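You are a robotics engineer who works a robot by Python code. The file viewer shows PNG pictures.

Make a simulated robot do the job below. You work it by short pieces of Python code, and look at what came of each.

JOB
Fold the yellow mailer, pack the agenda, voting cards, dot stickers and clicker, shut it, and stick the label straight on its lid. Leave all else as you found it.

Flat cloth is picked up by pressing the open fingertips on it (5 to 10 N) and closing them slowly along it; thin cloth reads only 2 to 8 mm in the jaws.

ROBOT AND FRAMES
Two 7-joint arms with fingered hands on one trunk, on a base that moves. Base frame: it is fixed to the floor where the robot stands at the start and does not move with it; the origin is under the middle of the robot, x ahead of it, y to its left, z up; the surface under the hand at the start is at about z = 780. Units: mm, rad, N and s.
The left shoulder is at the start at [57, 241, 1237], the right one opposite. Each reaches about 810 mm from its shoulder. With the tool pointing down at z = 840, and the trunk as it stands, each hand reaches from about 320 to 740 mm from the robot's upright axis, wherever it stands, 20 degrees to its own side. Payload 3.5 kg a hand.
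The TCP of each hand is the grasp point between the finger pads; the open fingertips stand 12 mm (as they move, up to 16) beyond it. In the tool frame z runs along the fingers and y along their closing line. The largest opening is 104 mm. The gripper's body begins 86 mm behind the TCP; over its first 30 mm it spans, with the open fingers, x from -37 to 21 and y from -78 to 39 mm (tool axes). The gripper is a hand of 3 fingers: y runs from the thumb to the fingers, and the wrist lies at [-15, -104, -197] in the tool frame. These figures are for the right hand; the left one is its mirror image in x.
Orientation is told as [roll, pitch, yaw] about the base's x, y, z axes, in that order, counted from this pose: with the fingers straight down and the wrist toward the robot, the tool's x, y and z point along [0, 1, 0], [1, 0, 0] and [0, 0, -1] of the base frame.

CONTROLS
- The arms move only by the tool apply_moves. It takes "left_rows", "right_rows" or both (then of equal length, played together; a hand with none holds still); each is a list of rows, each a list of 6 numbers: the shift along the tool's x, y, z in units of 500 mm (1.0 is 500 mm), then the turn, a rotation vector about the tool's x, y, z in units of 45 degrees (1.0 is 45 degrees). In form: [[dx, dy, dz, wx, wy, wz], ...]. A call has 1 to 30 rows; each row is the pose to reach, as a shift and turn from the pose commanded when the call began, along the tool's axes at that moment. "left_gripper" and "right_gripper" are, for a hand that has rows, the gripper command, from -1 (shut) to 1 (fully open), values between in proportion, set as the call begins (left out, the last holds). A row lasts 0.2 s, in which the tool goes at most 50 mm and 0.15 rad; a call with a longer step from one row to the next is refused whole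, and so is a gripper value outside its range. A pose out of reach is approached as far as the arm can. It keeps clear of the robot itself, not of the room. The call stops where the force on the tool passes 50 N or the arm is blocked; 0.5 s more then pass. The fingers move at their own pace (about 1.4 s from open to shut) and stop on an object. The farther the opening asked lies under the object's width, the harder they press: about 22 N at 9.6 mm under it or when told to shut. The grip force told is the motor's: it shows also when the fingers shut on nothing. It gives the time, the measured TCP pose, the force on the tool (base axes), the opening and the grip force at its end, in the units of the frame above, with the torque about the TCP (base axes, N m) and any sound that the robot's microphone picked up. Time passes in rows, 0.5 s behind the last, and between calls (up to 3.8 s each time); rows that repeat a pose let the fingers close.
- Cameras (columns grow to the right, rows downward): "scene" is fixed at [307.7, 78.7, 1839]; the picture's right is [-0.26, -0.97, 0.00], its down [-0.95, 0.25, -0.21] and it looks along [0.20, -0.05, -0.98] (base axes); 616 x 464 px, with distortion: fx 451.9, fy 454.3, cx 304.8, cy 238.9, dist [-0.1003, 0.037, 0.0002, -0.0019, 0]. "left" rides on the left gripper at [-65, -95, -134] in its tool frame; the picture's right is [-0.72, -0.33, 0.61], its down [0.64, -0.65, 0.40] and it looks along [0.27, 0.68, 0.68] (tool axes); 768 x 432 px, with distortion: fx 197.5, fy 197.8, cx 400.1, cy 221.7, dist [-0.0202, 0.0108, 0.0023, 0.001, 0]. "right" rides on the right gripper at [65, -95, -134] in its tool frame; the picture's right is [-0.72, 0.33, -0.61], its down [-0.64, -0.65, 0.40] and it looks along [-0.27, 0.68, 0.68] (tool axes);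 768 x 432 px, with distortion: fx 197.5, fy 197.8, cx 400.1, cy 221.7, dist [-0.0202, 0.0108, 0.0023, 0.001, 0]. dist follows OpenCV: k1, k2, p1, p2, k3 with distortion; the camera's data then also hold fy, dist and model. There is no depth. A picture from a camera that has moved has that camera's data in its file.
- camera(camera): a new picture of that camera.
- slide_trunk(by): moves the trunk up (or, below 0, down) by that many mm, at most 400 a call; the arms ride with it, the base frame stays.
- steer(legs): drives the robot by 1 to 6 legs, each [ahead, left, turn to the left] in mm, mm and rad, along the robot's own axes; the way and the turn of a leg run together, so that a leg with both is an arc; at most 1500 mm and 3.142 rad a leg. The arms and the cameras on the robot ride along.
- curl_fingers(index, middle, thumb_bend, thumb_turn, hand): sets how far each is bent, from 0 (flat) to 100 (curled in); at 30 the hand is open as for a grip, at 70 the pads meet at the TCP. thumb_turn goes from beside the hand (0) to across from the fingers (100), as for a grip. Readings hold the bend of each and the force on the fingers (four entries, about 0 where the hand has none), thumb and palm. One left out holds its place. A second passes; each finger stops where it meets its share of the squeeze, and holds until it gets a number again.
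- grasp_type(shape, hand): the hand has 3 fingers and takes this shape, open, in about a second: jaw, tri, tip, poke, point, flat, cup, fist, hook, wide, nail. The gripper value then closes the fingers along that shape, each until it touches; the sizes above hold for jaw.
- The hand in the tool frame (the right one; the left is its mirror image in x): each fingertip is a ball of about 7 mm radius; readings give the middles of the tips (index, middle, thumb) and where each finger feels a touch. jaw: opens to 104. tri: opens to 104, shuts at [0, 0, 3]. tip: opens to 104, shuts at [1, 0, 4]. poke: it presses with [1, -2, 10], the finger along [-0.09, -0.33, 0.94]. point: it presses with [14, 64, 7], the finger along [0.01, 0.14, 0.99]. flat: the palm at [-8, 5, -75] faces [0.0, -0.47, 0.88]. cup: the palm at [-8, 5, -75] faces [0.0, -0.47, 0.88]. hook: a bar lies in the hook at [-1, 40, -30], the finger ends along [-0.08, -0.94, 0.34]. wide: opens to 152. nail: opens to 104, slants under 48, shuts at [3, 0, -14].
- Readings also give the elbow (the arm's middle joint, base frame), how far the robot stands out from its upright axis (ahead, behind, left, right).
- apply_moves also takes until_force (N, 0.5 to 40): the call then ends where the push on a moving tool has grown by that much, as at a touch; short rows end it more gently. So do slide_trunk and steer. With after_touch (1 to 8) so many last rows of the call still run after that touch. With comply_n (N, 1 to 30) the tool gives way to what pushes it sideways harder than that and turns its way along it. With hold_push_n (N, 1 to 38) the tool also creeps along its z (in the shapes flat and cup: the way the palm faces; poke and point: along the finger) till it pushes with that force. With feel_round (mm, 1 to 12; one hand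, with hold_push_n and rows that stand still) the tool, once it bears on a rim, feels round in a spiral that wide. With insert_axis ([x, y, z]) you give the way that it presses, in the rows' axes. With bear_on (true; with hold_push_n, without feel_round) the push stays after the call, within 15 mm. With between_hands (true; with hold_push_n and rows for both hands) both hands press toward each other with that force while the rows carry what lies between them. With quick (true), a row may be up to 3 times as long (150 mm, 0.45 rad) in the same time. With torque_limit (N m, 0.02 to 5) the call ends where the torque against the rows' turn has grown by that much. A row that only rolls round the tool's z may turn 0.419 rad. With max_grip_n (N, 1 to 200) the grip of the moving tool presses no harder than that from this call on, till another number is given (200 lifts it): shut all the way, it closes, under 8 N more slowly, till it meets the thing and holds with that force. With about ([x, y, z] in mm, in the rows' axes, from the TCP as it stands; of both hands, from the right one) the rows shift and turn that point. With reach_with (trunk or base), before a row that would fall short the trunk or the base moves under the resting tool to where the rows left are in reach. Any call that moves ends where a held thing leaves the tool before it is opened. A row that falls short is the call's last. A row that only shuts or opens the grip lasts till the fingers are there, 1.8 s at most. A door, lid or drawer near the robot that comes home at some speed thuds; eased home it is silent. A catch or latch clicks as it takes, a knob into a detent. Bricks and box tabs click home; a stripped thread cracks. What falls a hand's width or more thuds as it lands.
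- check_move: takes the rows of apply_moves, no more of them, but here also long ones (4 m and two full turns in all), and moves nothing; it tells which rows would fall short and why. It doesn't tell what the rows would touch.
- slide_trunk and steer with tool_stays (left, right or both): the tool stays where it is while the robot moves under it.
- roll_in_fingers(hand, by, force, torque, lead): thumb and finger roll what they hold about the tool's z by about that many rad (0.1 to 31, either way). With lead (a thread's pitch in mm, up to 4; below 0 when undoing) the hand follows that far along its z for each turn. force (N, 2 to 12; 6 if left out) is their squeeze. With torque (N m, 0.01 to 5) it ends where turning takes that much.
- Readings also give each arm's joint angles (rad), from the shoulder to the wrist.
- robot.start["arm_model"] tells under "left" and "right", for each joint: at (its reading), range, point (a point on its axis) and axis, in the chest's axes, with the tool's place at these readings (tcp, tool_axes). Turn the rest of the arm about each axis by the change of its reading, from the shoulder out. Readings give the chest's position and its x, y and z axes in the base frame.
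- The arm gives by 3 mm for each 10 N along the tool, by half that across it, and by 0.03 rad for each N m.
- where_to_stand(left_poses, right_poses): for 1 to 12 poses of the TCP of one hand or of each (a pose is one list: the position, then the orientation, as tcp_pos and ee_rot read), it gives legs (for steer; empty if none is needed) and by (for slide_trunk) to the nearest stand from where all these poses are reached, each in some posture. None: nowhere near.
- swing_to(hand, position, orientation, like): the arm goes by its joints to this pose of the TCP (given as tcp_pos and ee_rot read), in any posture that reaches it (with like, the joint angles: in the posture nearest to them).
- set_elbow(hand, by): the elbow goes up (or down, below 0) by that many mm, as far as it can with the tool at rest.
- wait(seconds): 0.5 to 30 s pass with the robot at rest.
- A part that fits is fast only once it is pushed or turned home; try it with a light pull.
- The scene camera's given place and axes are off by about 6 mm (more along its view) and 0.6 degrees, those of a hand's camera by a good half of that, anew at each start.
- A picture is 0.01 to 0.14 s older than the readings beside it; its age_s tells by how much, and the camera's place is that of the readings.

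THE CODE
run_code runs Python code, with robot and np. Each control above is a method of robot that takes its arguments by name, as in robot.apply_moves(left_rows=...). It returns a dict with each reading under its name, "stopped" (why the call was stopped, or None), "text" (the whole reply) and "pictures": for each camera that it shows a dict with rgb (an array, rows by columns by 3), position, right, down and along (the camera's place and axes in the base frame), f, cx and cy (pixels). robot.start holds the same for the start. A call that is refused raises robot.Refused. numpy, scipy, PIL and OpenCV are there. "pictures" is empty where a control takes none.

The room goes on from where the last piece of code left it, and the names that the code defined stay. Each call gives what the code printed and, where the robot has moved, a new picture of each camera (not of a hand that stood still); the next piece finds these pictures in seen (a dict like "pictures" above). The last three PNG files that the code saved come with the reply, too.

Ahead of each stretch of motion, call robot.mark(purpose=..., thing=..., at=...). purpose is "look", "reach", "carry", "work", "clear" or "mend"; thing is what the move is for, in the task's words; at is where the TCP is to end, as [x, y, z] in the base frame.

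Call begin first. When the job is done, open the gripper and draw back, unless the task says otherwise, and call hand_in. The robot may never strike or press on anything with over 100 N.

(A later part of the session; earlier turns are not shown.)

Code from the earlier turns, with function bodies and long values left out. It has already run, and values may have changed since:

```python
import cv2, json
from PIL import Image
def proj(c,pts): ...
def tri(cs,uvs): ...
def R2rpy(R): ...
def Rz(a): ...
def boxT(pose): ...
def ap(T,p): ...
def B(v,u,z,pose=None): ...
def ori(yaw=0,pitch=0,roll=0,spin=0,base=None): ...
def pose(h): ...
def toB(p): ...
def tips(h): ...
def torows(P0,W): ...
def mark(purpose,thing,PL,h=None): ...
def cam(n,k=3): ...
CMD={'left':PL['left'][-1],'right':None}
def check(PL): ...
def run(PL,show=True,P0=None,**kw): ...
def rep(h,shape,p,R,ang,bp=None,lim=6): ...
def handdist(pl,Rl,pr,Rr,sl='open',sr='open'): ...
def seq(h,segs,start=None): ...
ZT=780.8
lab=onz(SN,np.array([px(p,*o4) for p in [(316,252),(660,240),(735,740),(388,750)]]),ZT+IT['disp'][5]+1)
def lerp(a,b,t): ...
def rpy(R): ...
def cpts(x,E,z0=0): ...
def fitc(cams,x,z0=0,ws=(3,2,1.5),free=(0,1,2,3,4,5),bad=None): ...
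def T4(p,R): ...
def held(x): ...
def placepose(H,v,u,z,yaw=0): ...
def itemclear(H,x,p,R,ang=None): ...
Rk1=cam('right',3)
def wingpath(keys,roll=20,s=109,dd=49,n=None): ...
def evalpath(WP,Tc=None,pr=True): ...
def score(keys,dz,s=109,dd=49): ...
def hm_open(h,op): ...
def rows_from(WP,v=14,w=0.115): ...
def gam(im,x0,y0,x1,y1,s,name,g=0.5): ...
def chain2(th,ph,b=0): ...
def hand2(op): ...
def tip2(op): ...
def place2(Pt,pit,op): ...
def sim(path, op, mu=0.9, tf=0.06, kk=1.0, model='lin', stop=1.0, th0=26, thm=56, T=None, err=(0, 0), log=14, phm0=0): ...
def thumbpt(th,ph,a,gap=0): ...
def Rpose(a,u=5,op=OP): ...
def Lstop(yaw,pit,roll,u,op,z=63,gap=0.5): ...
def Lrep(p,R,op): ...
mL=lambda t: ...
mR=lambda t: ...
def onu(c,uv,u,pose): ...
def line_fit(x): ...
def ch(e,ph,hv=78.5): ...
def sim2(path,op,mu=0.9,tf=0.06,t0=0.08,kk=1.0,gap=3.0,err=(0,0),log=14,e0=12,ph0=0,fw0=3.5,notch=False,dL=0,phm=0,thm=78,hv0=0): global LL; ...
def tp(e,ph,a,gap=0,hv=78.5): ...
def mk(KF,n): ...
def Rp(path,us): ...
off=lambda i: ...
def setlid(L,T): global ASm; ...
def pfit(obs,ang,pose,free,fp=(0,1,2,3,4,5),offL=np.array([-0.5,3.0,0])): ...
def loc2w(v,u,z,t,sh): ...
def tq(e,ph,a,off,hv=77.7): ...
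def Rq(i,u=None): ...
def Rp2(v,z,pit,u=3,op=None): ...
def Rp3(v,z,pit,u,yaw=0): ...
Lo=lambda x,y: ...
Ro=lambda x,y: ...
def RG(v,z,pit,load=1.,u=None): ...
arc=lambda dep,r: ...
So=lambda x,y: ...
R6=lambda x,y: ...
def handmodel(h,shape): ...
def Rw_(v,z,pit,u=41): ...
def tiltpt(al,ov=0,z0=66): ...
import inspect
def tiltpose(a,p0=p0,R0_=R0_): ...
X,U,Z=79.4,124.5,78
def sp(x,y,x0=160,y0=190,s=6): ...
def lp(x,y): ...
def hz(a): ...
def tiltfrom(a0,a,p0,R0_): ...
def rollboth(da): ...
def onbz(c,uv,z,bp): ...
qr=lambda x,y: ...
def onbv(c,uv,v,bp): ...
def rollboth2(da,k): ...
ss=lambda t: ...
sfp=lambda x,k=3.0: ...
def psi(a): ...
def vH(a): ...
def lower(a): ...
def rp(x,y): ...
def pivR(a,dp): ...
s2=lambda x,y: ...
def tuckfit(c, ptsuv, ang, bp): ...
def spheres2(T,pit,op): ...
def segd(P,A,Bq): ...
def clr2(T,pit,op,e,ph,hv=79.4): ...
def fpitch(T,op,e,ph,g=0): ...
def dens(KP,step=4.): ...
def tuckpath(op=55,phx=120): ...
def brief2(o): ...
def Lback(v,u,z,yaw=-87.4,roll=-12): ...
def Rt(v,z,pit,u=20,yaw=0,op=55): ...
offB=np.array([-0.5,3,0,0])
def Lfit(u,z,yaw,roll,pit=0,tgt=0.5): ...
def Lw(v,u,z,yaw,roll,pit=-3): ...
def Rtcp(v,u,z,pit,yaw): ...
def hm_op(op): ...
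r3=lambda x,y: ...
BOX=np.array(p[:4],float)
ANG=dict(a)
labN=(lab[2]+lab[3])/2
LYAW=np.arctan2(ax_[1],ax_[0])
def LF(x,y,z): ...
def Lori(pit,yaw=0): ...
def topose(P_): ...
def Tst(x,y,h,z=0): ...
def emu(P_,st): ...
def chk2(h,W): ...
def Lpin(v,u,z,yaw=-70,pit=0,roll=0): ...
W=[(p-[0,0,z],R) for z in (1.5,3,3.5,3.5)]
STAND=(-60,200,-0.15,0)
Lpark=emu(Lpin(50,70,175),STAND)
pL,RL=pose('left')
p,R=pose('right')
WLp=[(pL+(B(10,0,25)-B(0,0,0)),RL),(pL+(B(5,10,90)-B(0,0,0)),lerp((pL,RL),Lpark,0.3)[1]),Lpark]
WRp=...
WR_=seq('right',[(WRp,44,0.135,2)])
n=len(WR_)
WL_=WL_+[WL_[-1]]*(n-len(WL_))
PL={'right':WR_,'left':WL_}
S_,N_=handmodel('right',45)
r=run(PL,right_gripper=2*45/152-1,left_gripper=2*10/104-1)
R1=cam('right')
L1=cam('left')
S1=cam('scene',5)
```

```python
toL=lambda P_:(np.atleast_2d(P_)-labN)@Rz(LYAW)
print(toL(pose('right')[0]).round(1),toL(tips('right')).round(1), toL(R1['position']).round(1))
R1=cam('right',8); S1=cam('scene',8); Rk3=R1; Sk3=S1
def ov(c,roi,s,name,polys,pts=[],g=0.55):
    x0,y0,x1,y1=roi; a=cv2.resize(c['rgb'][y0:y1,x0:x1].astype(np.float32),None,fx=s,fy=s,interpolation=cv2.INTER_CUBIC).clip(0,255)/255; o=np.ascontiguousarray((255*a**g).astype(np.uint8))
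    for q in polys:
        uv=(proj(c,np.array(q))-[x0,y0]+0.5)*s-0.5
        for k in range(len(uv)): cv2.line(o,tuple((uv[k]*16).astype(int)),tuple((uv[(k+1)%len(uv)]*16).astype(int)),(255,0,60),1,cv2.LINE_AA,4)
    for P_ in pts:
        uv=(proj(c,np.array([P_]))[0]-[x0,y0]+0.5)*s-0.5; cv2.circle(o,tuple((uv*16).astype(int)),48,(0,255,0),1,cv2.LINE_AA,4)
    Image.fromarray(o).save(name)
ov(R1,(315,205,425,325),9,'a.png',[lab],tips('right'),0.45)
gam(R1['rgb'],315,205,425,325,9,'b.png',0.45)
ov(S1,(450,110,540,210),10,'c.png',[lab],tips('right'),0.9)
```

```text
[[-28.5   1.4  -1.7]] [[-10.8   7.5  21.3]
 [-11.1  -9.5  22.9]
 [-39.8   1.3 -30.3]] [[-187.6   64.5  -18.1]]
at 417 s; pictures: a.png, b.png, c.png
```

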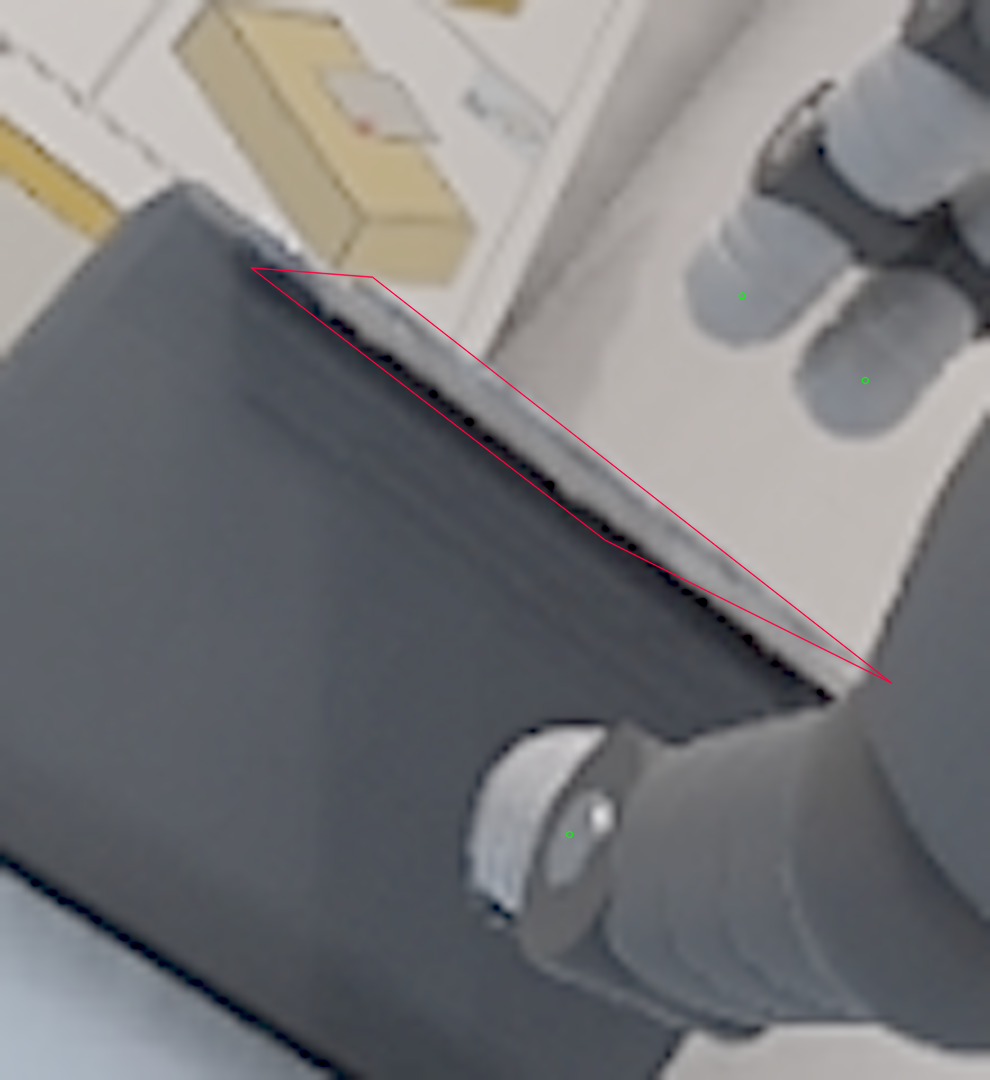

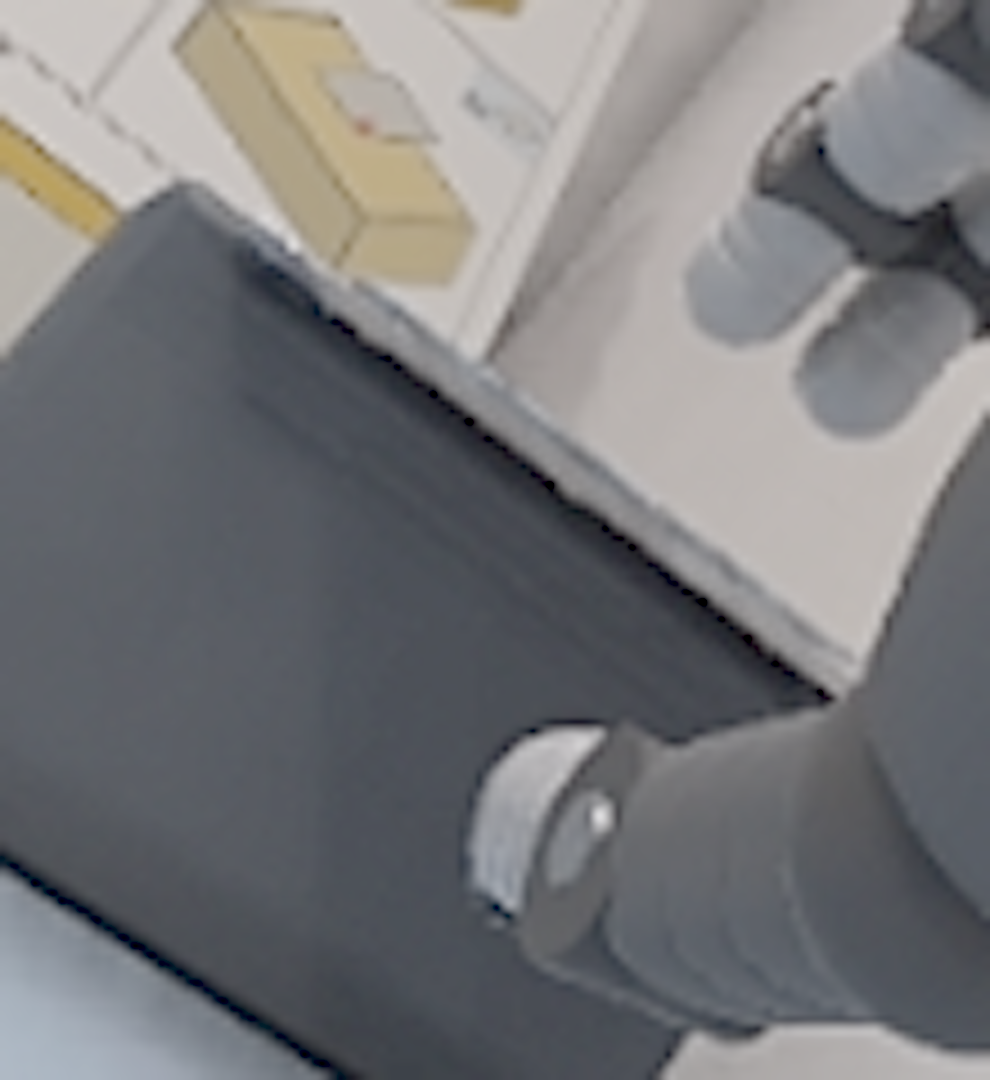

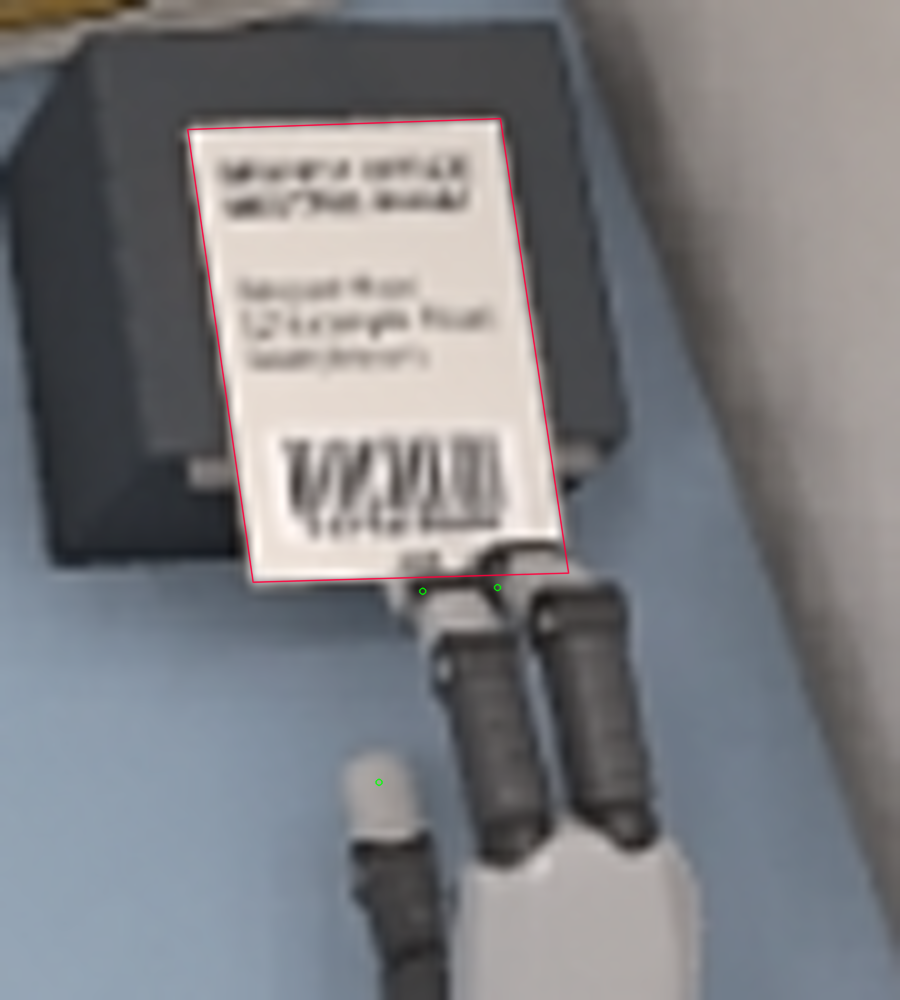

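```python
W=seq('right',[([(LF(-10,0.5,2),Lori(61.5)),(LF(12,0.5,1.8),Lori(61))],14,0.1,1)]); PL={'right':W}
t=check(PL); print(t)
if 'every row' in t:
    mark('reach','label',PL)
    r=run(PL,right_gripper=2*26/152-1)
    print(toL(pose('right')[0]).round(1),toL(tips('right')).round(1))
    R1=cam('right',5); S1=cam('scene',5)
    ov(R1,(315,205,425,325),9,'a.png',[lab],tips('right'),0.45)
    ov(S1,(450,110,540,210),10,'c.png',[lab],tips('right'),0.9)
```

```text
4 rows; every row is in reach
t 418.4 stopped: None {}
  l box [ 33.8 154.7 178.5] rot [ 0.    0.   -0.96] F [-0.5, -0.3, 0.3] T [-0.02, 0.02, 0.01] open 10.5 grip 0.0 ff [0.1, 0.0, 0.0, 0.0, 0.1, 0.1] q [ 1.99  0.62 -2.23  1.57 -0.88  0.54  2.49]
  r box [ 172.5 -601.4   76.6] rot [-0.   -1.06 -0.22] F [0.0, -0.1, 0.8] T [0.0, -0.01, 0.03] open 26.3 grip 0.1 ff [0.0, 0.0, 0.0, 0.1, 0.1, 0.1] q [ 0.85  1.22 -1.9   1.2  -1.05 -1.3   3.01]
  >> ['stops so far: 1, the hardest at 51 N']
[[12.3  0.3  2.6]] [[ 26.5   6.4  18. ]
 [ 25.2 -11.4  18.1]
 [  5.1   0.8 -17.2]]
at 418 s; pictures: scene, right, a.png, c.png
```

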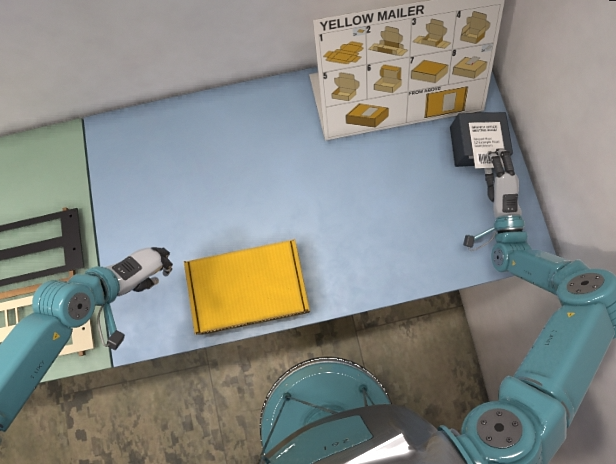

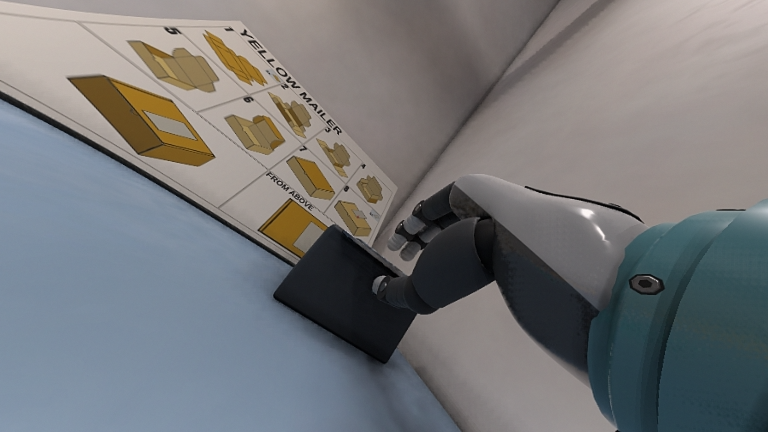

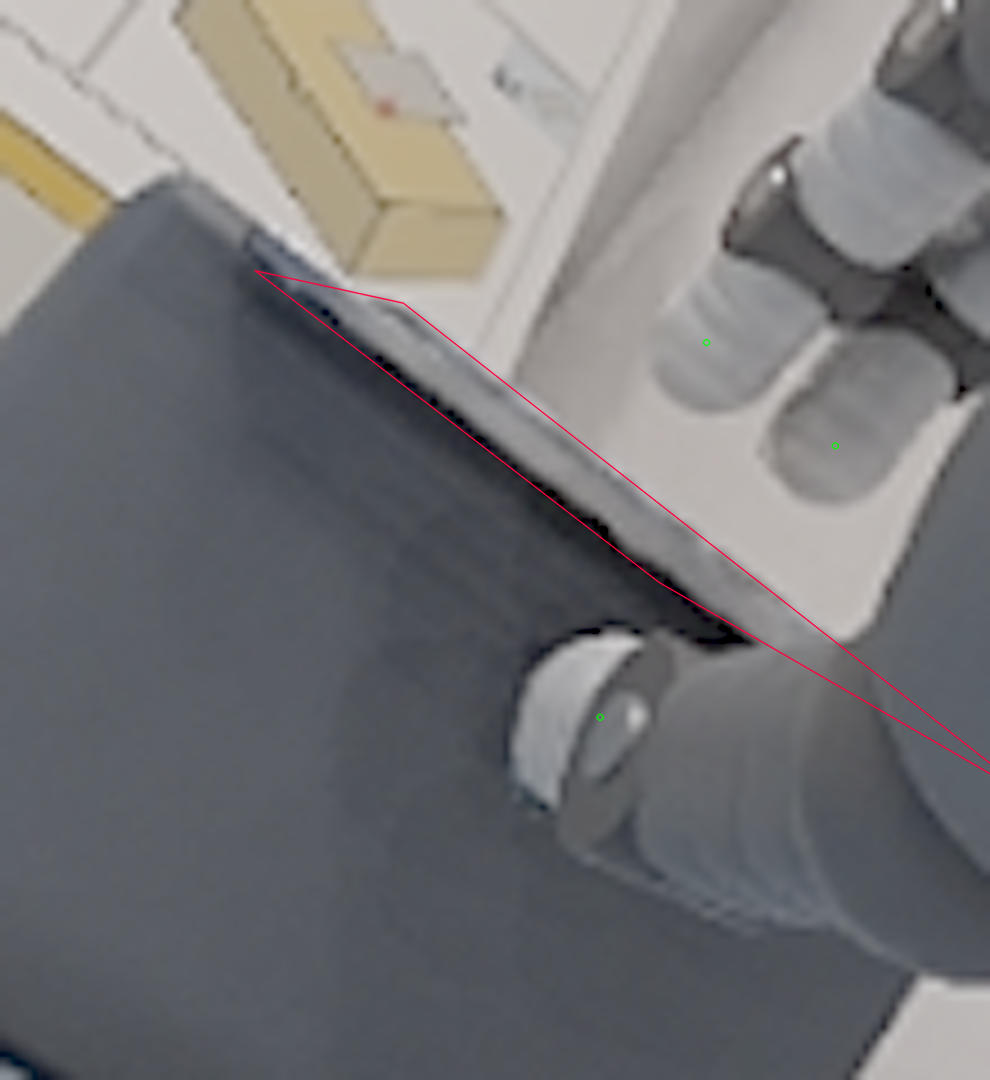

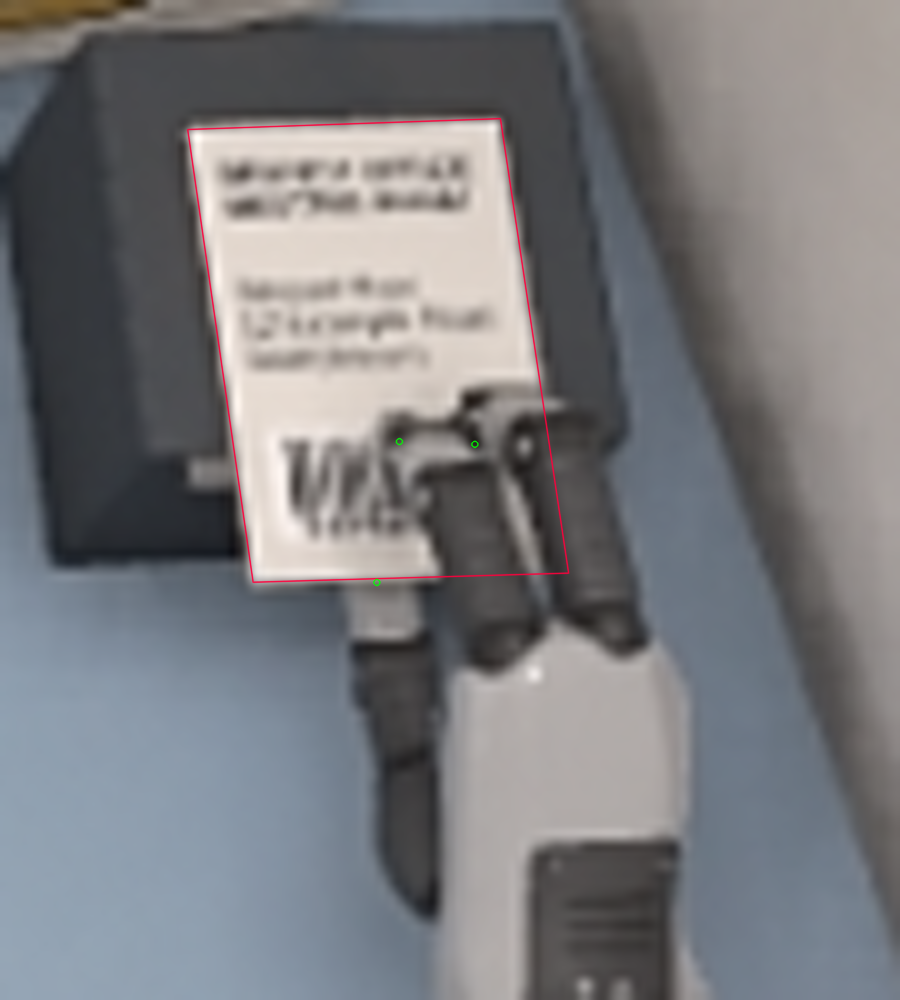

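```python
p,R=pose('right'); W=[(p+[0,0,-1.5],R)]*6; PL={'right':W}; mark('reach','label',PL)
r=run(PL,P0={'right':(p,R)},right_gripper=-1,max_grip_n=16)
print(toL(pose('right')[0]).round(1),toL(tips('right')).round(1),r.get('right_touch'),r['right_fingertips'])
R1=cam('right',5); S1=cam('scene',5)
ov(R1,(315,205,425,325),9,'a.png',[lab],tips('right'),0.45)
ov(S1,(450,110,540,210),10,'c.png',[lab],tips('right'),0.9)
```

```text
t 420.1 stopped: None {}
  l box [ 33.5 155.1 178.5] rot [ 0.    0.   -0.96] F [-0.6, -0.4, 0.4] T [0.01, 0.01, 0.01] open 10.5 grip 0.2 ff [0.0, 0.1, 0.1, 0.0, 0.0, 0.1] q [ 1.99  0.62 -2.23  1.57 -0.88  0.54  2.49]
  r box [ 172.1 -601.3   78.5] rot [ 0.   -1.07 -0.22] F [1.7, 0.3, 5.8] T [0.0, -0.14, 0.03] open 0.0 grip 15.8 ff [13.9, 4.4, 0.0, 0.0, 10.3, 0.0] q [ 0.85  1.22 -1.9   1.19 -1.05 -1.3   3.01]
  >> ['stops so far: 1, the hardest at 51 N']
[[11.9  0.4  4.5]] [[ 18.2   6.2   7.9]
 [ 18.9 -11.3   8.7]
 [ 10.3   1.3  -1.7]] [[6.1, 2.4, 5.2], [-12.4, 3.4, 6.9], [0.4, -0.3, -2.1]] [[5.8, 6.0, 3.9], [-11.7, 7.1, 4.1], [0.9, -6.2, 1.5]]
at 420 s; pictures: scene, right, a.png, c.png
```

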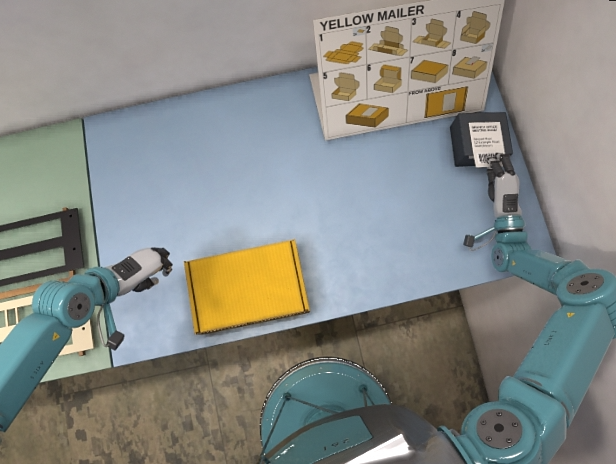

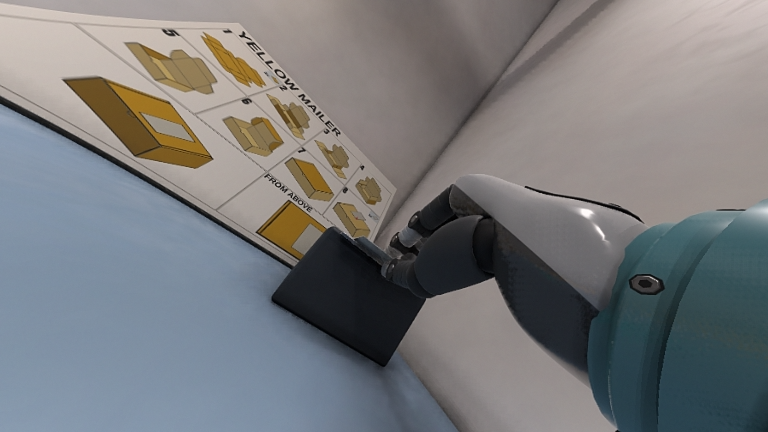

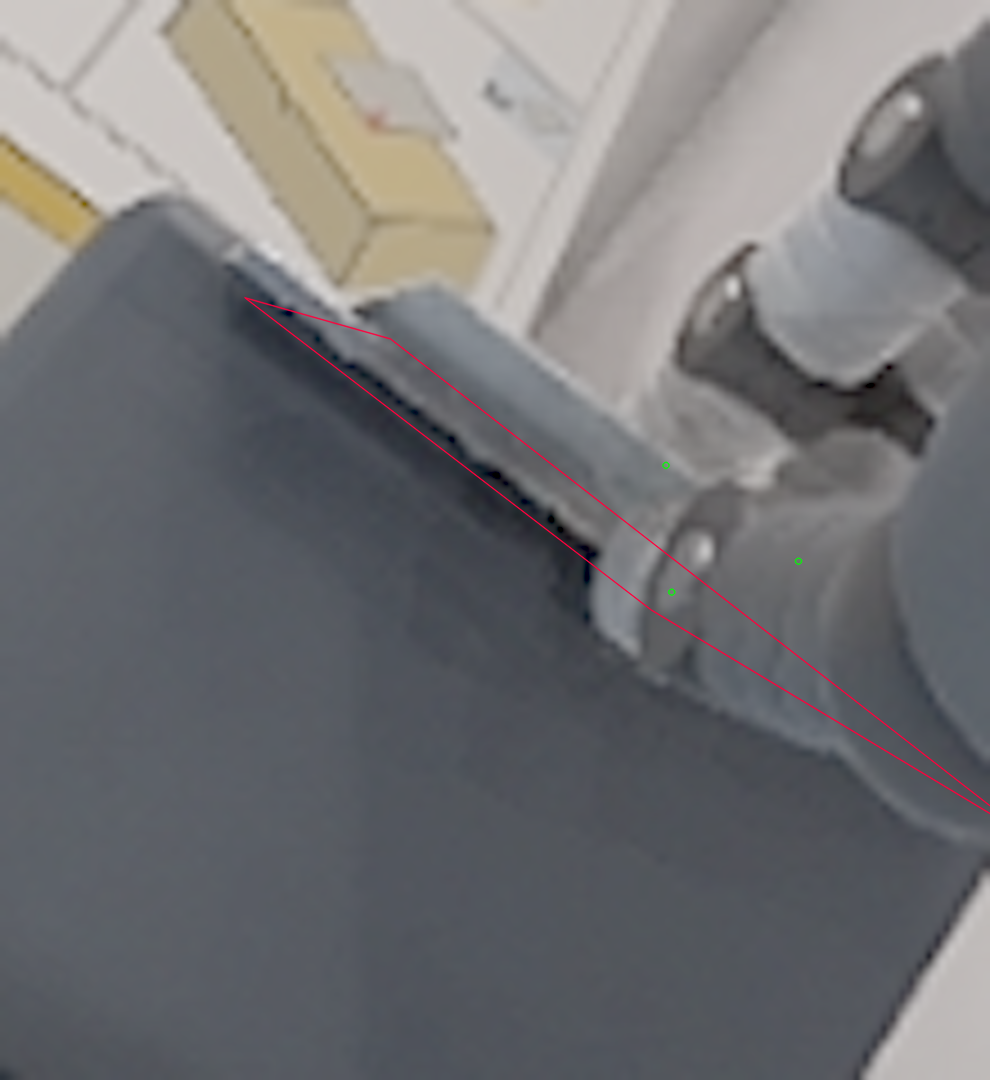

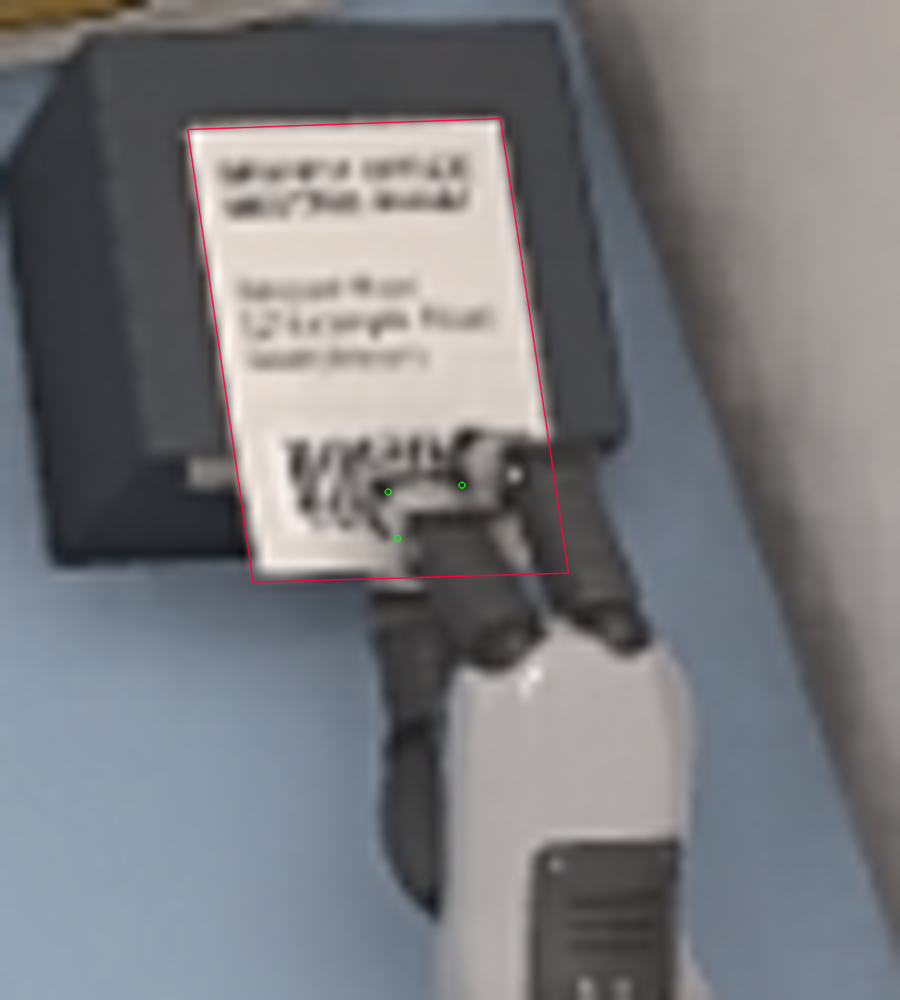

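```python
p,R=pose('right')
W=seq('right',[([(LF(14,0.4,18),R),(LF(21,0.4,38),R),(LF(28,0.4,58),R),(LF(28,0.4,80),R)],8,0.1,1)],start=(p,R)); PL={'right':W}
print(robot.check_move(right_rows=torows((p,R),W))['text'][:40])
mark('work','label',PL)
r=run(PL,P0={'right':(p,R)},until_force=14)
print(toL(pose('right')[0]).round(1),r.get('right_touch'),r['right_fingertips'])
R1=cam('right',5); S1=cam('scene',5)
gam(R1['rgb'],250,170,470,380,5,'a.png',0.5)
ov(S1,(450,100,540,200),10,'c.png',[lab],tips('right'),0.9)
```

```text
every row is in reach
right fingertips a
t 423.7 stopped: None {}
  l box [ 33.7 154.7 178.5] rot [ 0.    0.   -0.96] F [-0.7, -0.6, 0.3] T [-0.03, -0.03, -0.02] open 10.5 grip 0.1 ff [0.0, 0.0, 0.0, 0.0, 0.0, 0.0] q [ 1.99  0.62 -2.23  1.57 -0.88  0.54  2.49]
  r box [ 189.7 -604.   151.4] rot [ 0.   -1.06 -0.22] F [0.2, 0.0, -0.8] T [0.0, 0.01, 0.02] open 0.0 grip 15.8 ff [9.6, 4.4, 0.0, 0.0, 14.0, 0.1] q [ 0.98  1.42 -1.81  1.43 -1.09 -1.14  2.88]
  >> ['stops so far: 1, the hardest at 51 N']
[[29.7  0.1 77.4]] [[6.8, -1.1, 2.9], [-10.3, 0.7, 3.4], [0.1, -0.9, 2.6]] [[6.4, 3.7, 4.0], [-10.7, 5.3, 3.3], [0.9, -6.2, 1.5]]
at 424 s; pictures: scene, right, a.png, c.png
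```

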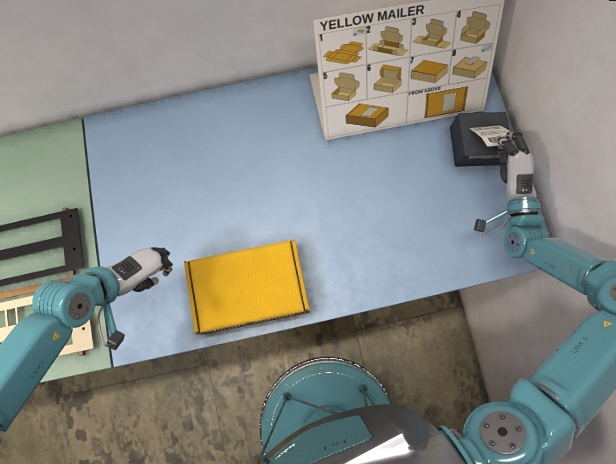

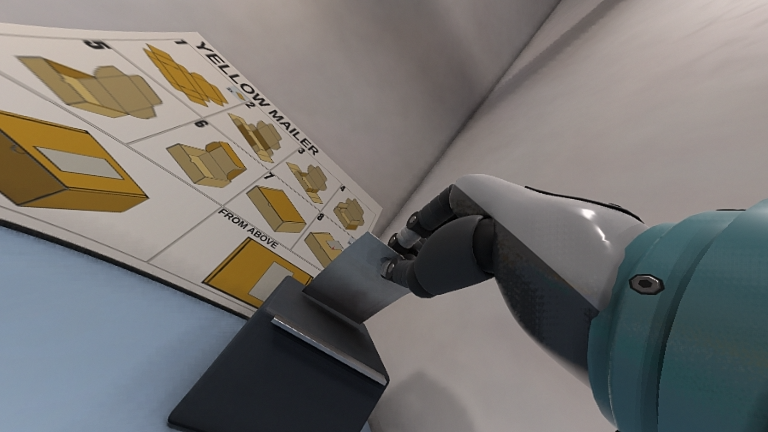

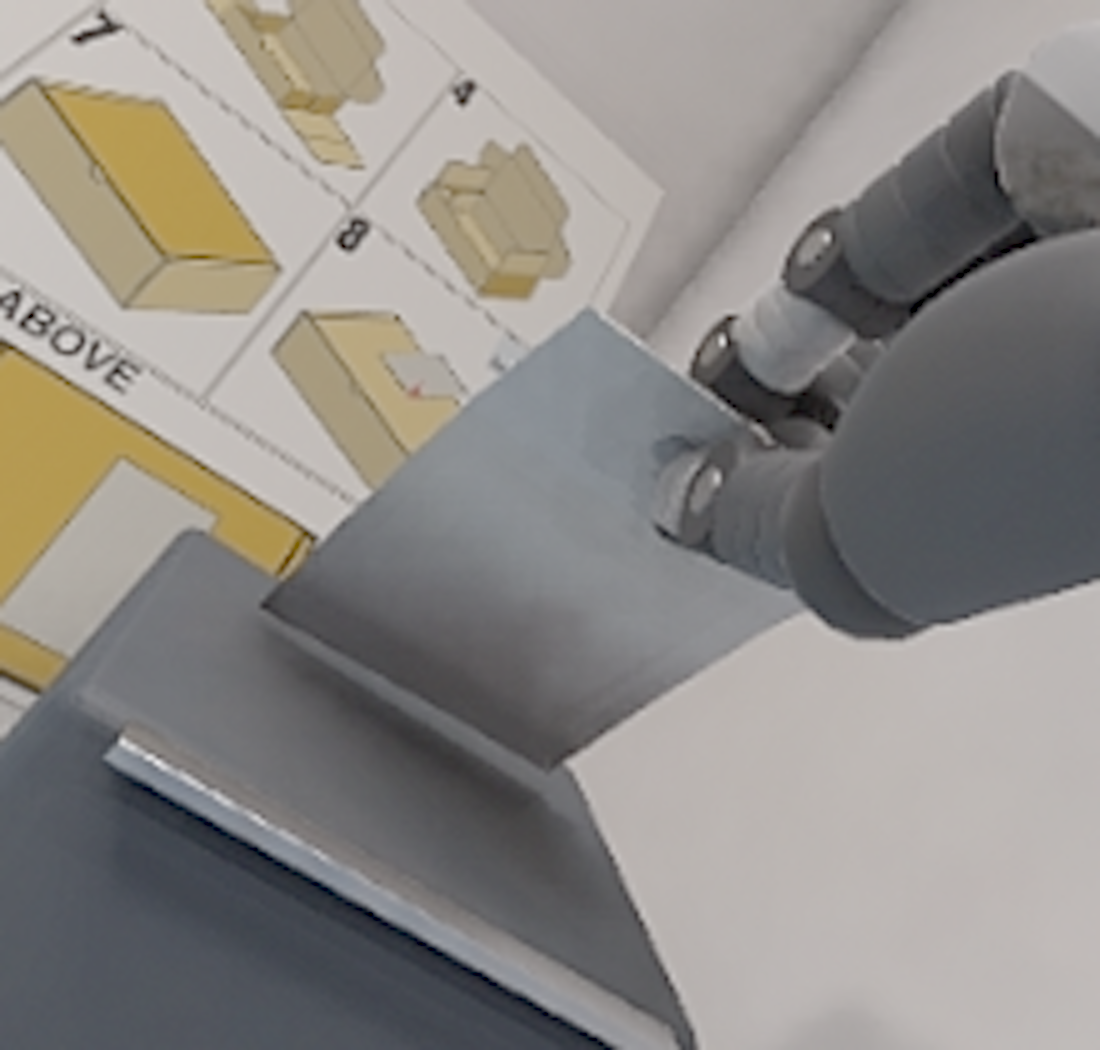

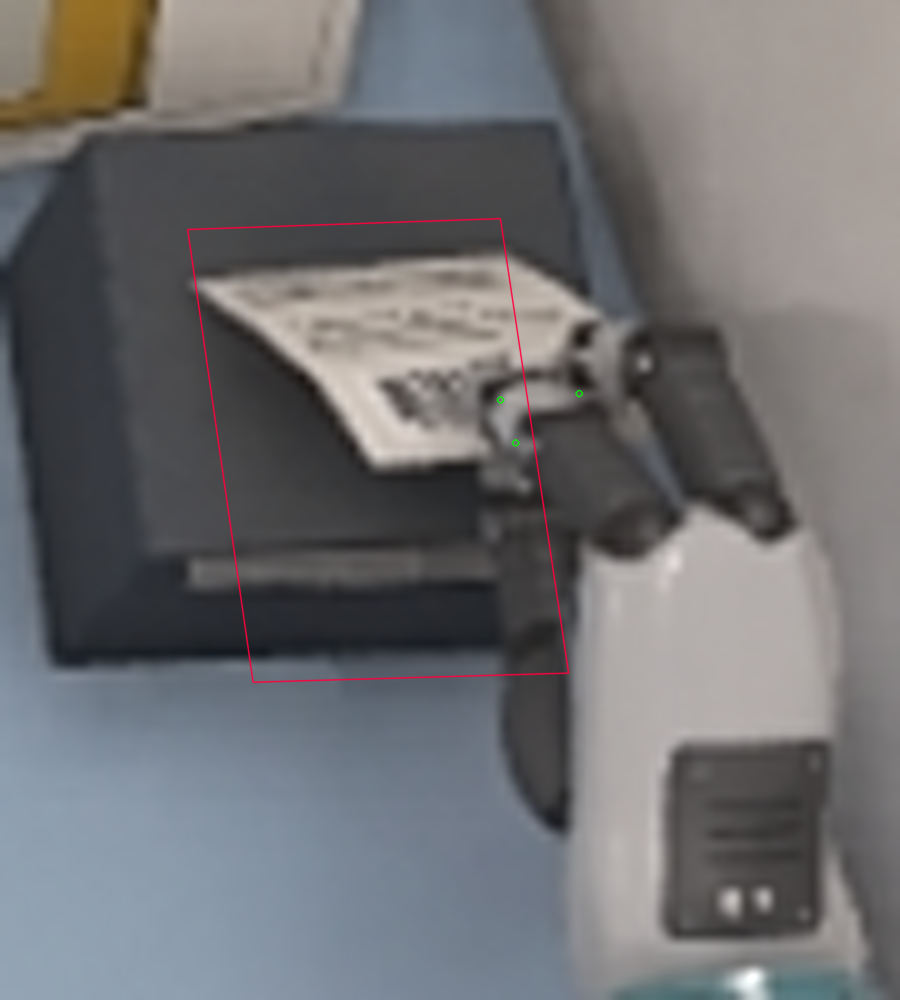

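```python
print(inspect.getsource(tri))
ra=lambda x,y:(250+x/5-0.5,170+y/5-0.5); sa=lambda x,y:(450+x/10-0.5,100+y/10-0.5)
pR,RR=pose('right')
pts={}
for nm,a_,b_ in [('NL',(590,307),(374,470)),('FL',(260,606),(186,280)),('FR',(550,773),(520,251))]:
    P_=tri([(R1,ra(*a_)),(S1,sa(*b_))]); pts[nm]=P_
    print(nm,P_)
```

```text
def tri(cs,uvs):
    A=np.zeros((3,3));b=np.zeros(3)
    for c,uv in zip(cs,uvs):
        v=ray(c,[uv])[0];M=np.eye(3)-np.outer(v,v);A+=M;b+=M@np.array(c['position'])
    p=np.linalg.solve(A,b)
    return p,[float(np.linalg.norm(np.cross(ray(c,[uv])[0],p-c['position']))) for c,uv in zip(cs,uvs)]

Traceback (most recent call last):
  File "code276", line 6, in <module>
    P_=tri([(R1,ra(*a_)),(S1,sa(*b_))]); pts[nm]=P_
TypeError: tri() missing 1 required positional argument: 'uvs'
at 424 s; pictures: none, as the robot has not moved
```

```python
for nm,a_,b_ in [('NL',(590,307),(374,470)),('FL',(260,606),(186,280)),('FR',(550,773),(520,251))]:
    P_,e=tri([R1,S1],[ra(*a_),sa(*b_)]); pts[nm]=P_
    print(nm,toL(P_).round(1),'tool',((P_-pR)@RR).round(1),np.round(e,1))
print(np.linalg.norm(pts['FL']-pts['FR']),np.linalg.norm(pts['FL']-pts['NL']))
```

```text
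NL [[18.3 38.  82.2]] tool [ 37.9  -1.2 -12.2] [0.8 0.8]
FL [[100.   39.8   1.8]] tool [ 39.5 -31.9  98.3] [1.5 1.5]
FR [[103.5 -38.7   4.9]] tool [-39.1 -27.6  99.6] [0.9 0.9]
78.68630116698097 114.67866413147523
at 424 s; pictures: none, as the robot has not moved
```

```python
S1=cam('scene',6); L1=cam('left',4)
def Lpin(v,u,z,yaw=-70,pit=0,roll=0): 
    R=ori(yaw,pit,roll); return B(v,u,z)-R@np.array([0,0,4.]),R
c1=(LF(20,15,125),Lori(62)); c2=(np.array([600,-200,975.]),ori(-4,62)); 
for st in [(-17.3,101.7,0.194,0),(-50,120,0.194,0),(-70,160,0.194,0),(-60,200,0.05,0),(-60,200,-0.15,0),(-40,160,-0.1,0)]:
    W=[c1,c2]+[emu(x,st) for x in ((B(30,-200,190),ori(0,64)),(B(-22,0,165),ori(0,66)),(B(-37,0,102),ori(0,66)),(B(-75,0,100),ori(0,66)),(B(-70,-110,150),ori(0,60)))]
    o=chk2('right',W)
    oL=[chk2('left',[emu(x,st) for x in (Lpin(45,40,150,y),Lpin(45,0,86,y),Lpin(-50,0,82,y))])[:60] for y in (-70,-50)]
    print(st,o,'| L',oL)
```

```text
(-17.3, 101.7, 0.194, 0) right short: row 7 (row 7: the arm would meet the robot's body; short by 44.0 mm and 0.035 rad; the last pose is in reac | L ['every row is in reach', 'every row is in reach']
(-50, 120, 0.194, 0) every row is in reach | L ['every row is in reach', 'every row is in reach']
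(-70, 160, 0.194, 0) every row is in reach | L ['every row is in reach', 'every row is in reach']
(-60, 200, 0.05, 0) every row is in reach | L ['every row is in reach', 'every row is in reach']
(-60, 200, -0.15, 0) every row is in reach | L ['every row is in reach', 'every row is in reach']
(-40, 160, -0.1, 0) every row is in reach | L ['every row is in reach', 'every row is in reach']
at 424 s; pictures: scene
```

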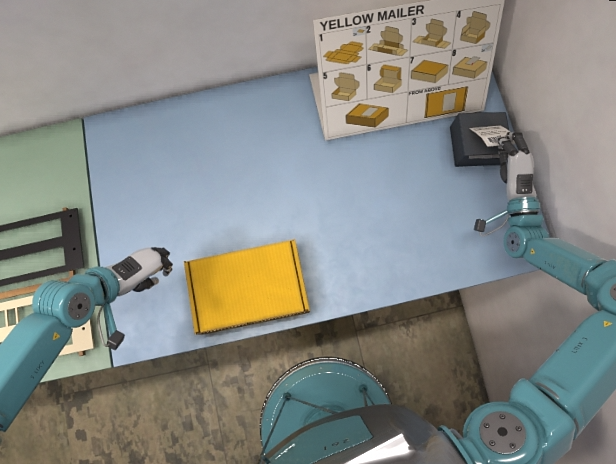

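```python
S1=cam('scene',8); L1=cam('left',6)
obs=[(S1,'floor',[X+1,-U,Z],s2(811,173)),(S1,'floor',[X+1,U,Z],s2(143,306)),
(S1,'floor',[-X-1,-U,Z],s2(900,612)),(S1,'floor',[-X-1,U,Z],s2(207,748)),
(L1,'floor',[X+1,U,0],lp(335,596)),(L1,'floor',[X+1,U,Z],lp(289,573)),(L1,'floor',[-X-1,U,0],lp(620,617)),(L1,'floor',[-X-1,U,Z],lp(625,585)),(L1,'floor',[-X-1,-U,Z],lp(564,186)),(L1,'floor',[X+1,-U,Z],lp(326,284))]
ANG.update(lid=91,tuck=90,back=90)
a,p=pfit(obs,ANG,BOX,['back'],fp=(0,1,3))
a_,p_=pfit(obs[:4],ANG,BOX,['back'],fp=(0,1,3))
# subpixel edges of the box top in a rectified scene view
def rect(c,z,bp,half=(110,150),s=4):
    vs=np.arange(half[0],-half[0],-1/s); us=np.arange(half[1],-half[1],-1/s); Vv,Uu=np.meshgrid(vs,us,indexing='ij')
    P_=ap(boxT(bp),np.c_[Vv.ravel(),Uu.ravel(),np.broadcast_to(z(Vv) if callable(z) else z,Vv.shape).ravel()]); uv=proj(c,P_).reshape(*Vv.shape,2).astype(np.float32)
    return cv2.remap(c['rgb'].astype(np.float32),uv[...,0],uv[...,1],cv2.INTER_CUBIC),vs,us
def edges(im,vs,us,f,axis,lo,hi,rng,sgn):
    g=f(im); out=[]
    if axis=='v':
        k=np.nonzero((vs>lo)&(vs<hi))[0]
        for u in rng:
            j=np.argmin(abs(us-u)); pr=g[k][:,j-6:j+7].mean(1); dd=np.clip(sgn*np.diff(pr),0,None); dd=np.where(dd>0.4*dd.max(),dd,0); out.append((u,((vs[k][1:]+vs[k][:-1])/2*dd).sum()/dd.sum()))
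    else:
        k=np.nonzero((us>lo)&(us<hi))[0]
        for v in rng:
            i=np.argmin(abs(vs-v)); pr=g[i-6:i+7][:,k].mean(0); dd=np.clip(sgn*np.diff(pr),0,None); dd=np.where(dd>0.4*dd.max(),dd,0); out.append((v,((us[k][1:]+us[k][:-1])/2*dd).sum()/dd.sum()))
    o=np.array(out); m,b=np.polyfit(o[:,0],o[:,1],1); return round(float(b),1),round(float(np.degrees(m if axis=='u' else -m)),2)
im,vs,us=rect(S1,78,p[:4]); yel=lambda im:im[...,0]-im[...,2]
print('back',edges(im,vs,us,yel,'v',70,92,range(-100,101,10),1),'front',edges(im,vs,us,yel,'v',-92,-66,range(-100,101,10),-1),'left',edges(im,vs,us,yel,'u',118,135,range(-65,66,10),1),'right',edges(im,vs,us,yel,'u',-135,-118,range(-65,66,10),-1))
Image.fromarray(im.clip(0,255).astype(np.uint8)).save('a.png')
```

```text
[442.344 188.577 780.8    -0.066   0.      0.   ] {'back': 90.0} res [0.3 0.4 0.8 1.3 1.9 2.6 2.5 0.3 0.8 0.5]
[441.942 189.478 780.8    -0.069   0.      0.   ] {'back': 90.0} res [0.3 0.  0.6 0.6]
back (78.5, 0.19) front (-78.2, 0.22) left (125.6, -0.11) right (-123.8, 0.18)
at 424 s; pictures: a.png
```

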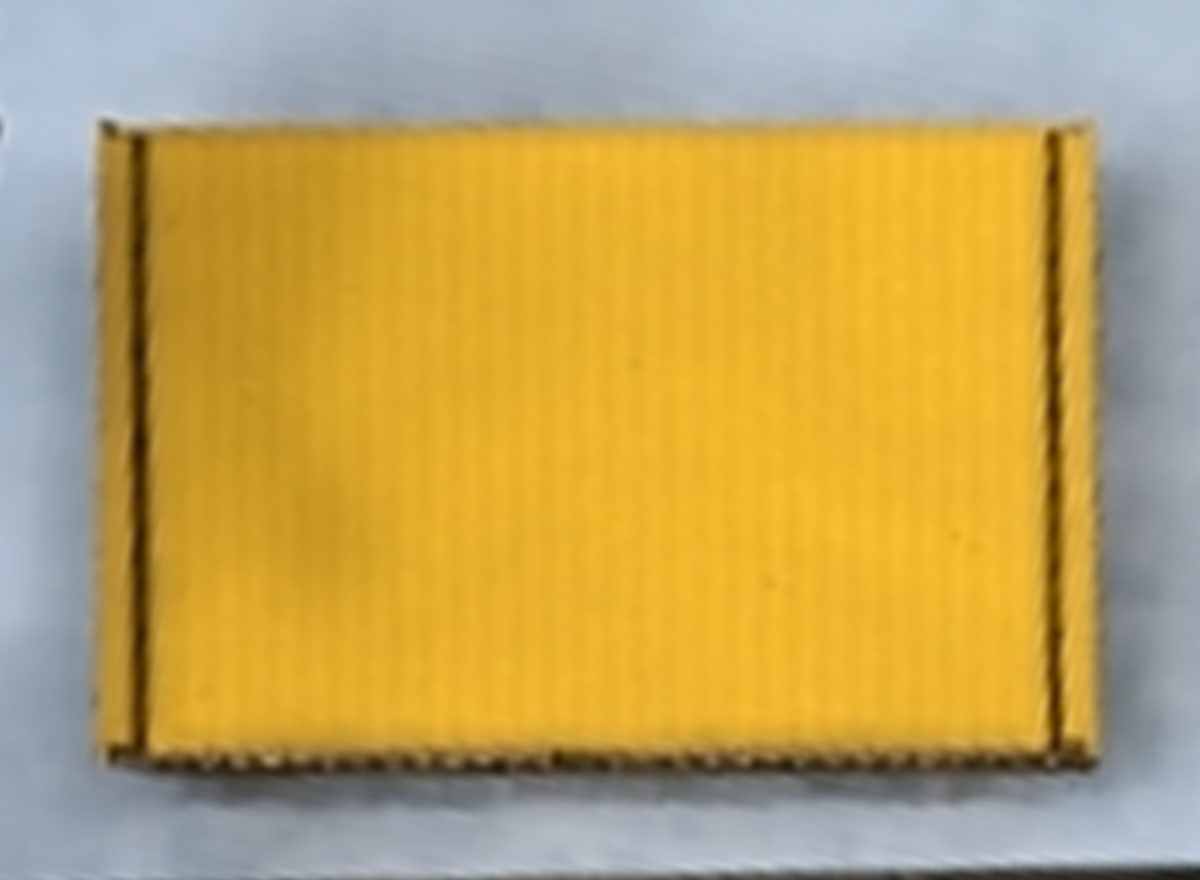

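```python
BOX=np.array([442.3,189.2,780.8,-0.064])
gam(S1['rgb'],415,78,480,126,16,'a.png',0.8)
gam(Rk1['rgb'],360,20,460,130,9,'b.png',0.7)
gam(R1['rgb'],0,90,170,230,6,'c.png',0.6)
```

```text
at 424 s; pictures: a.png, b.png, c.png
```

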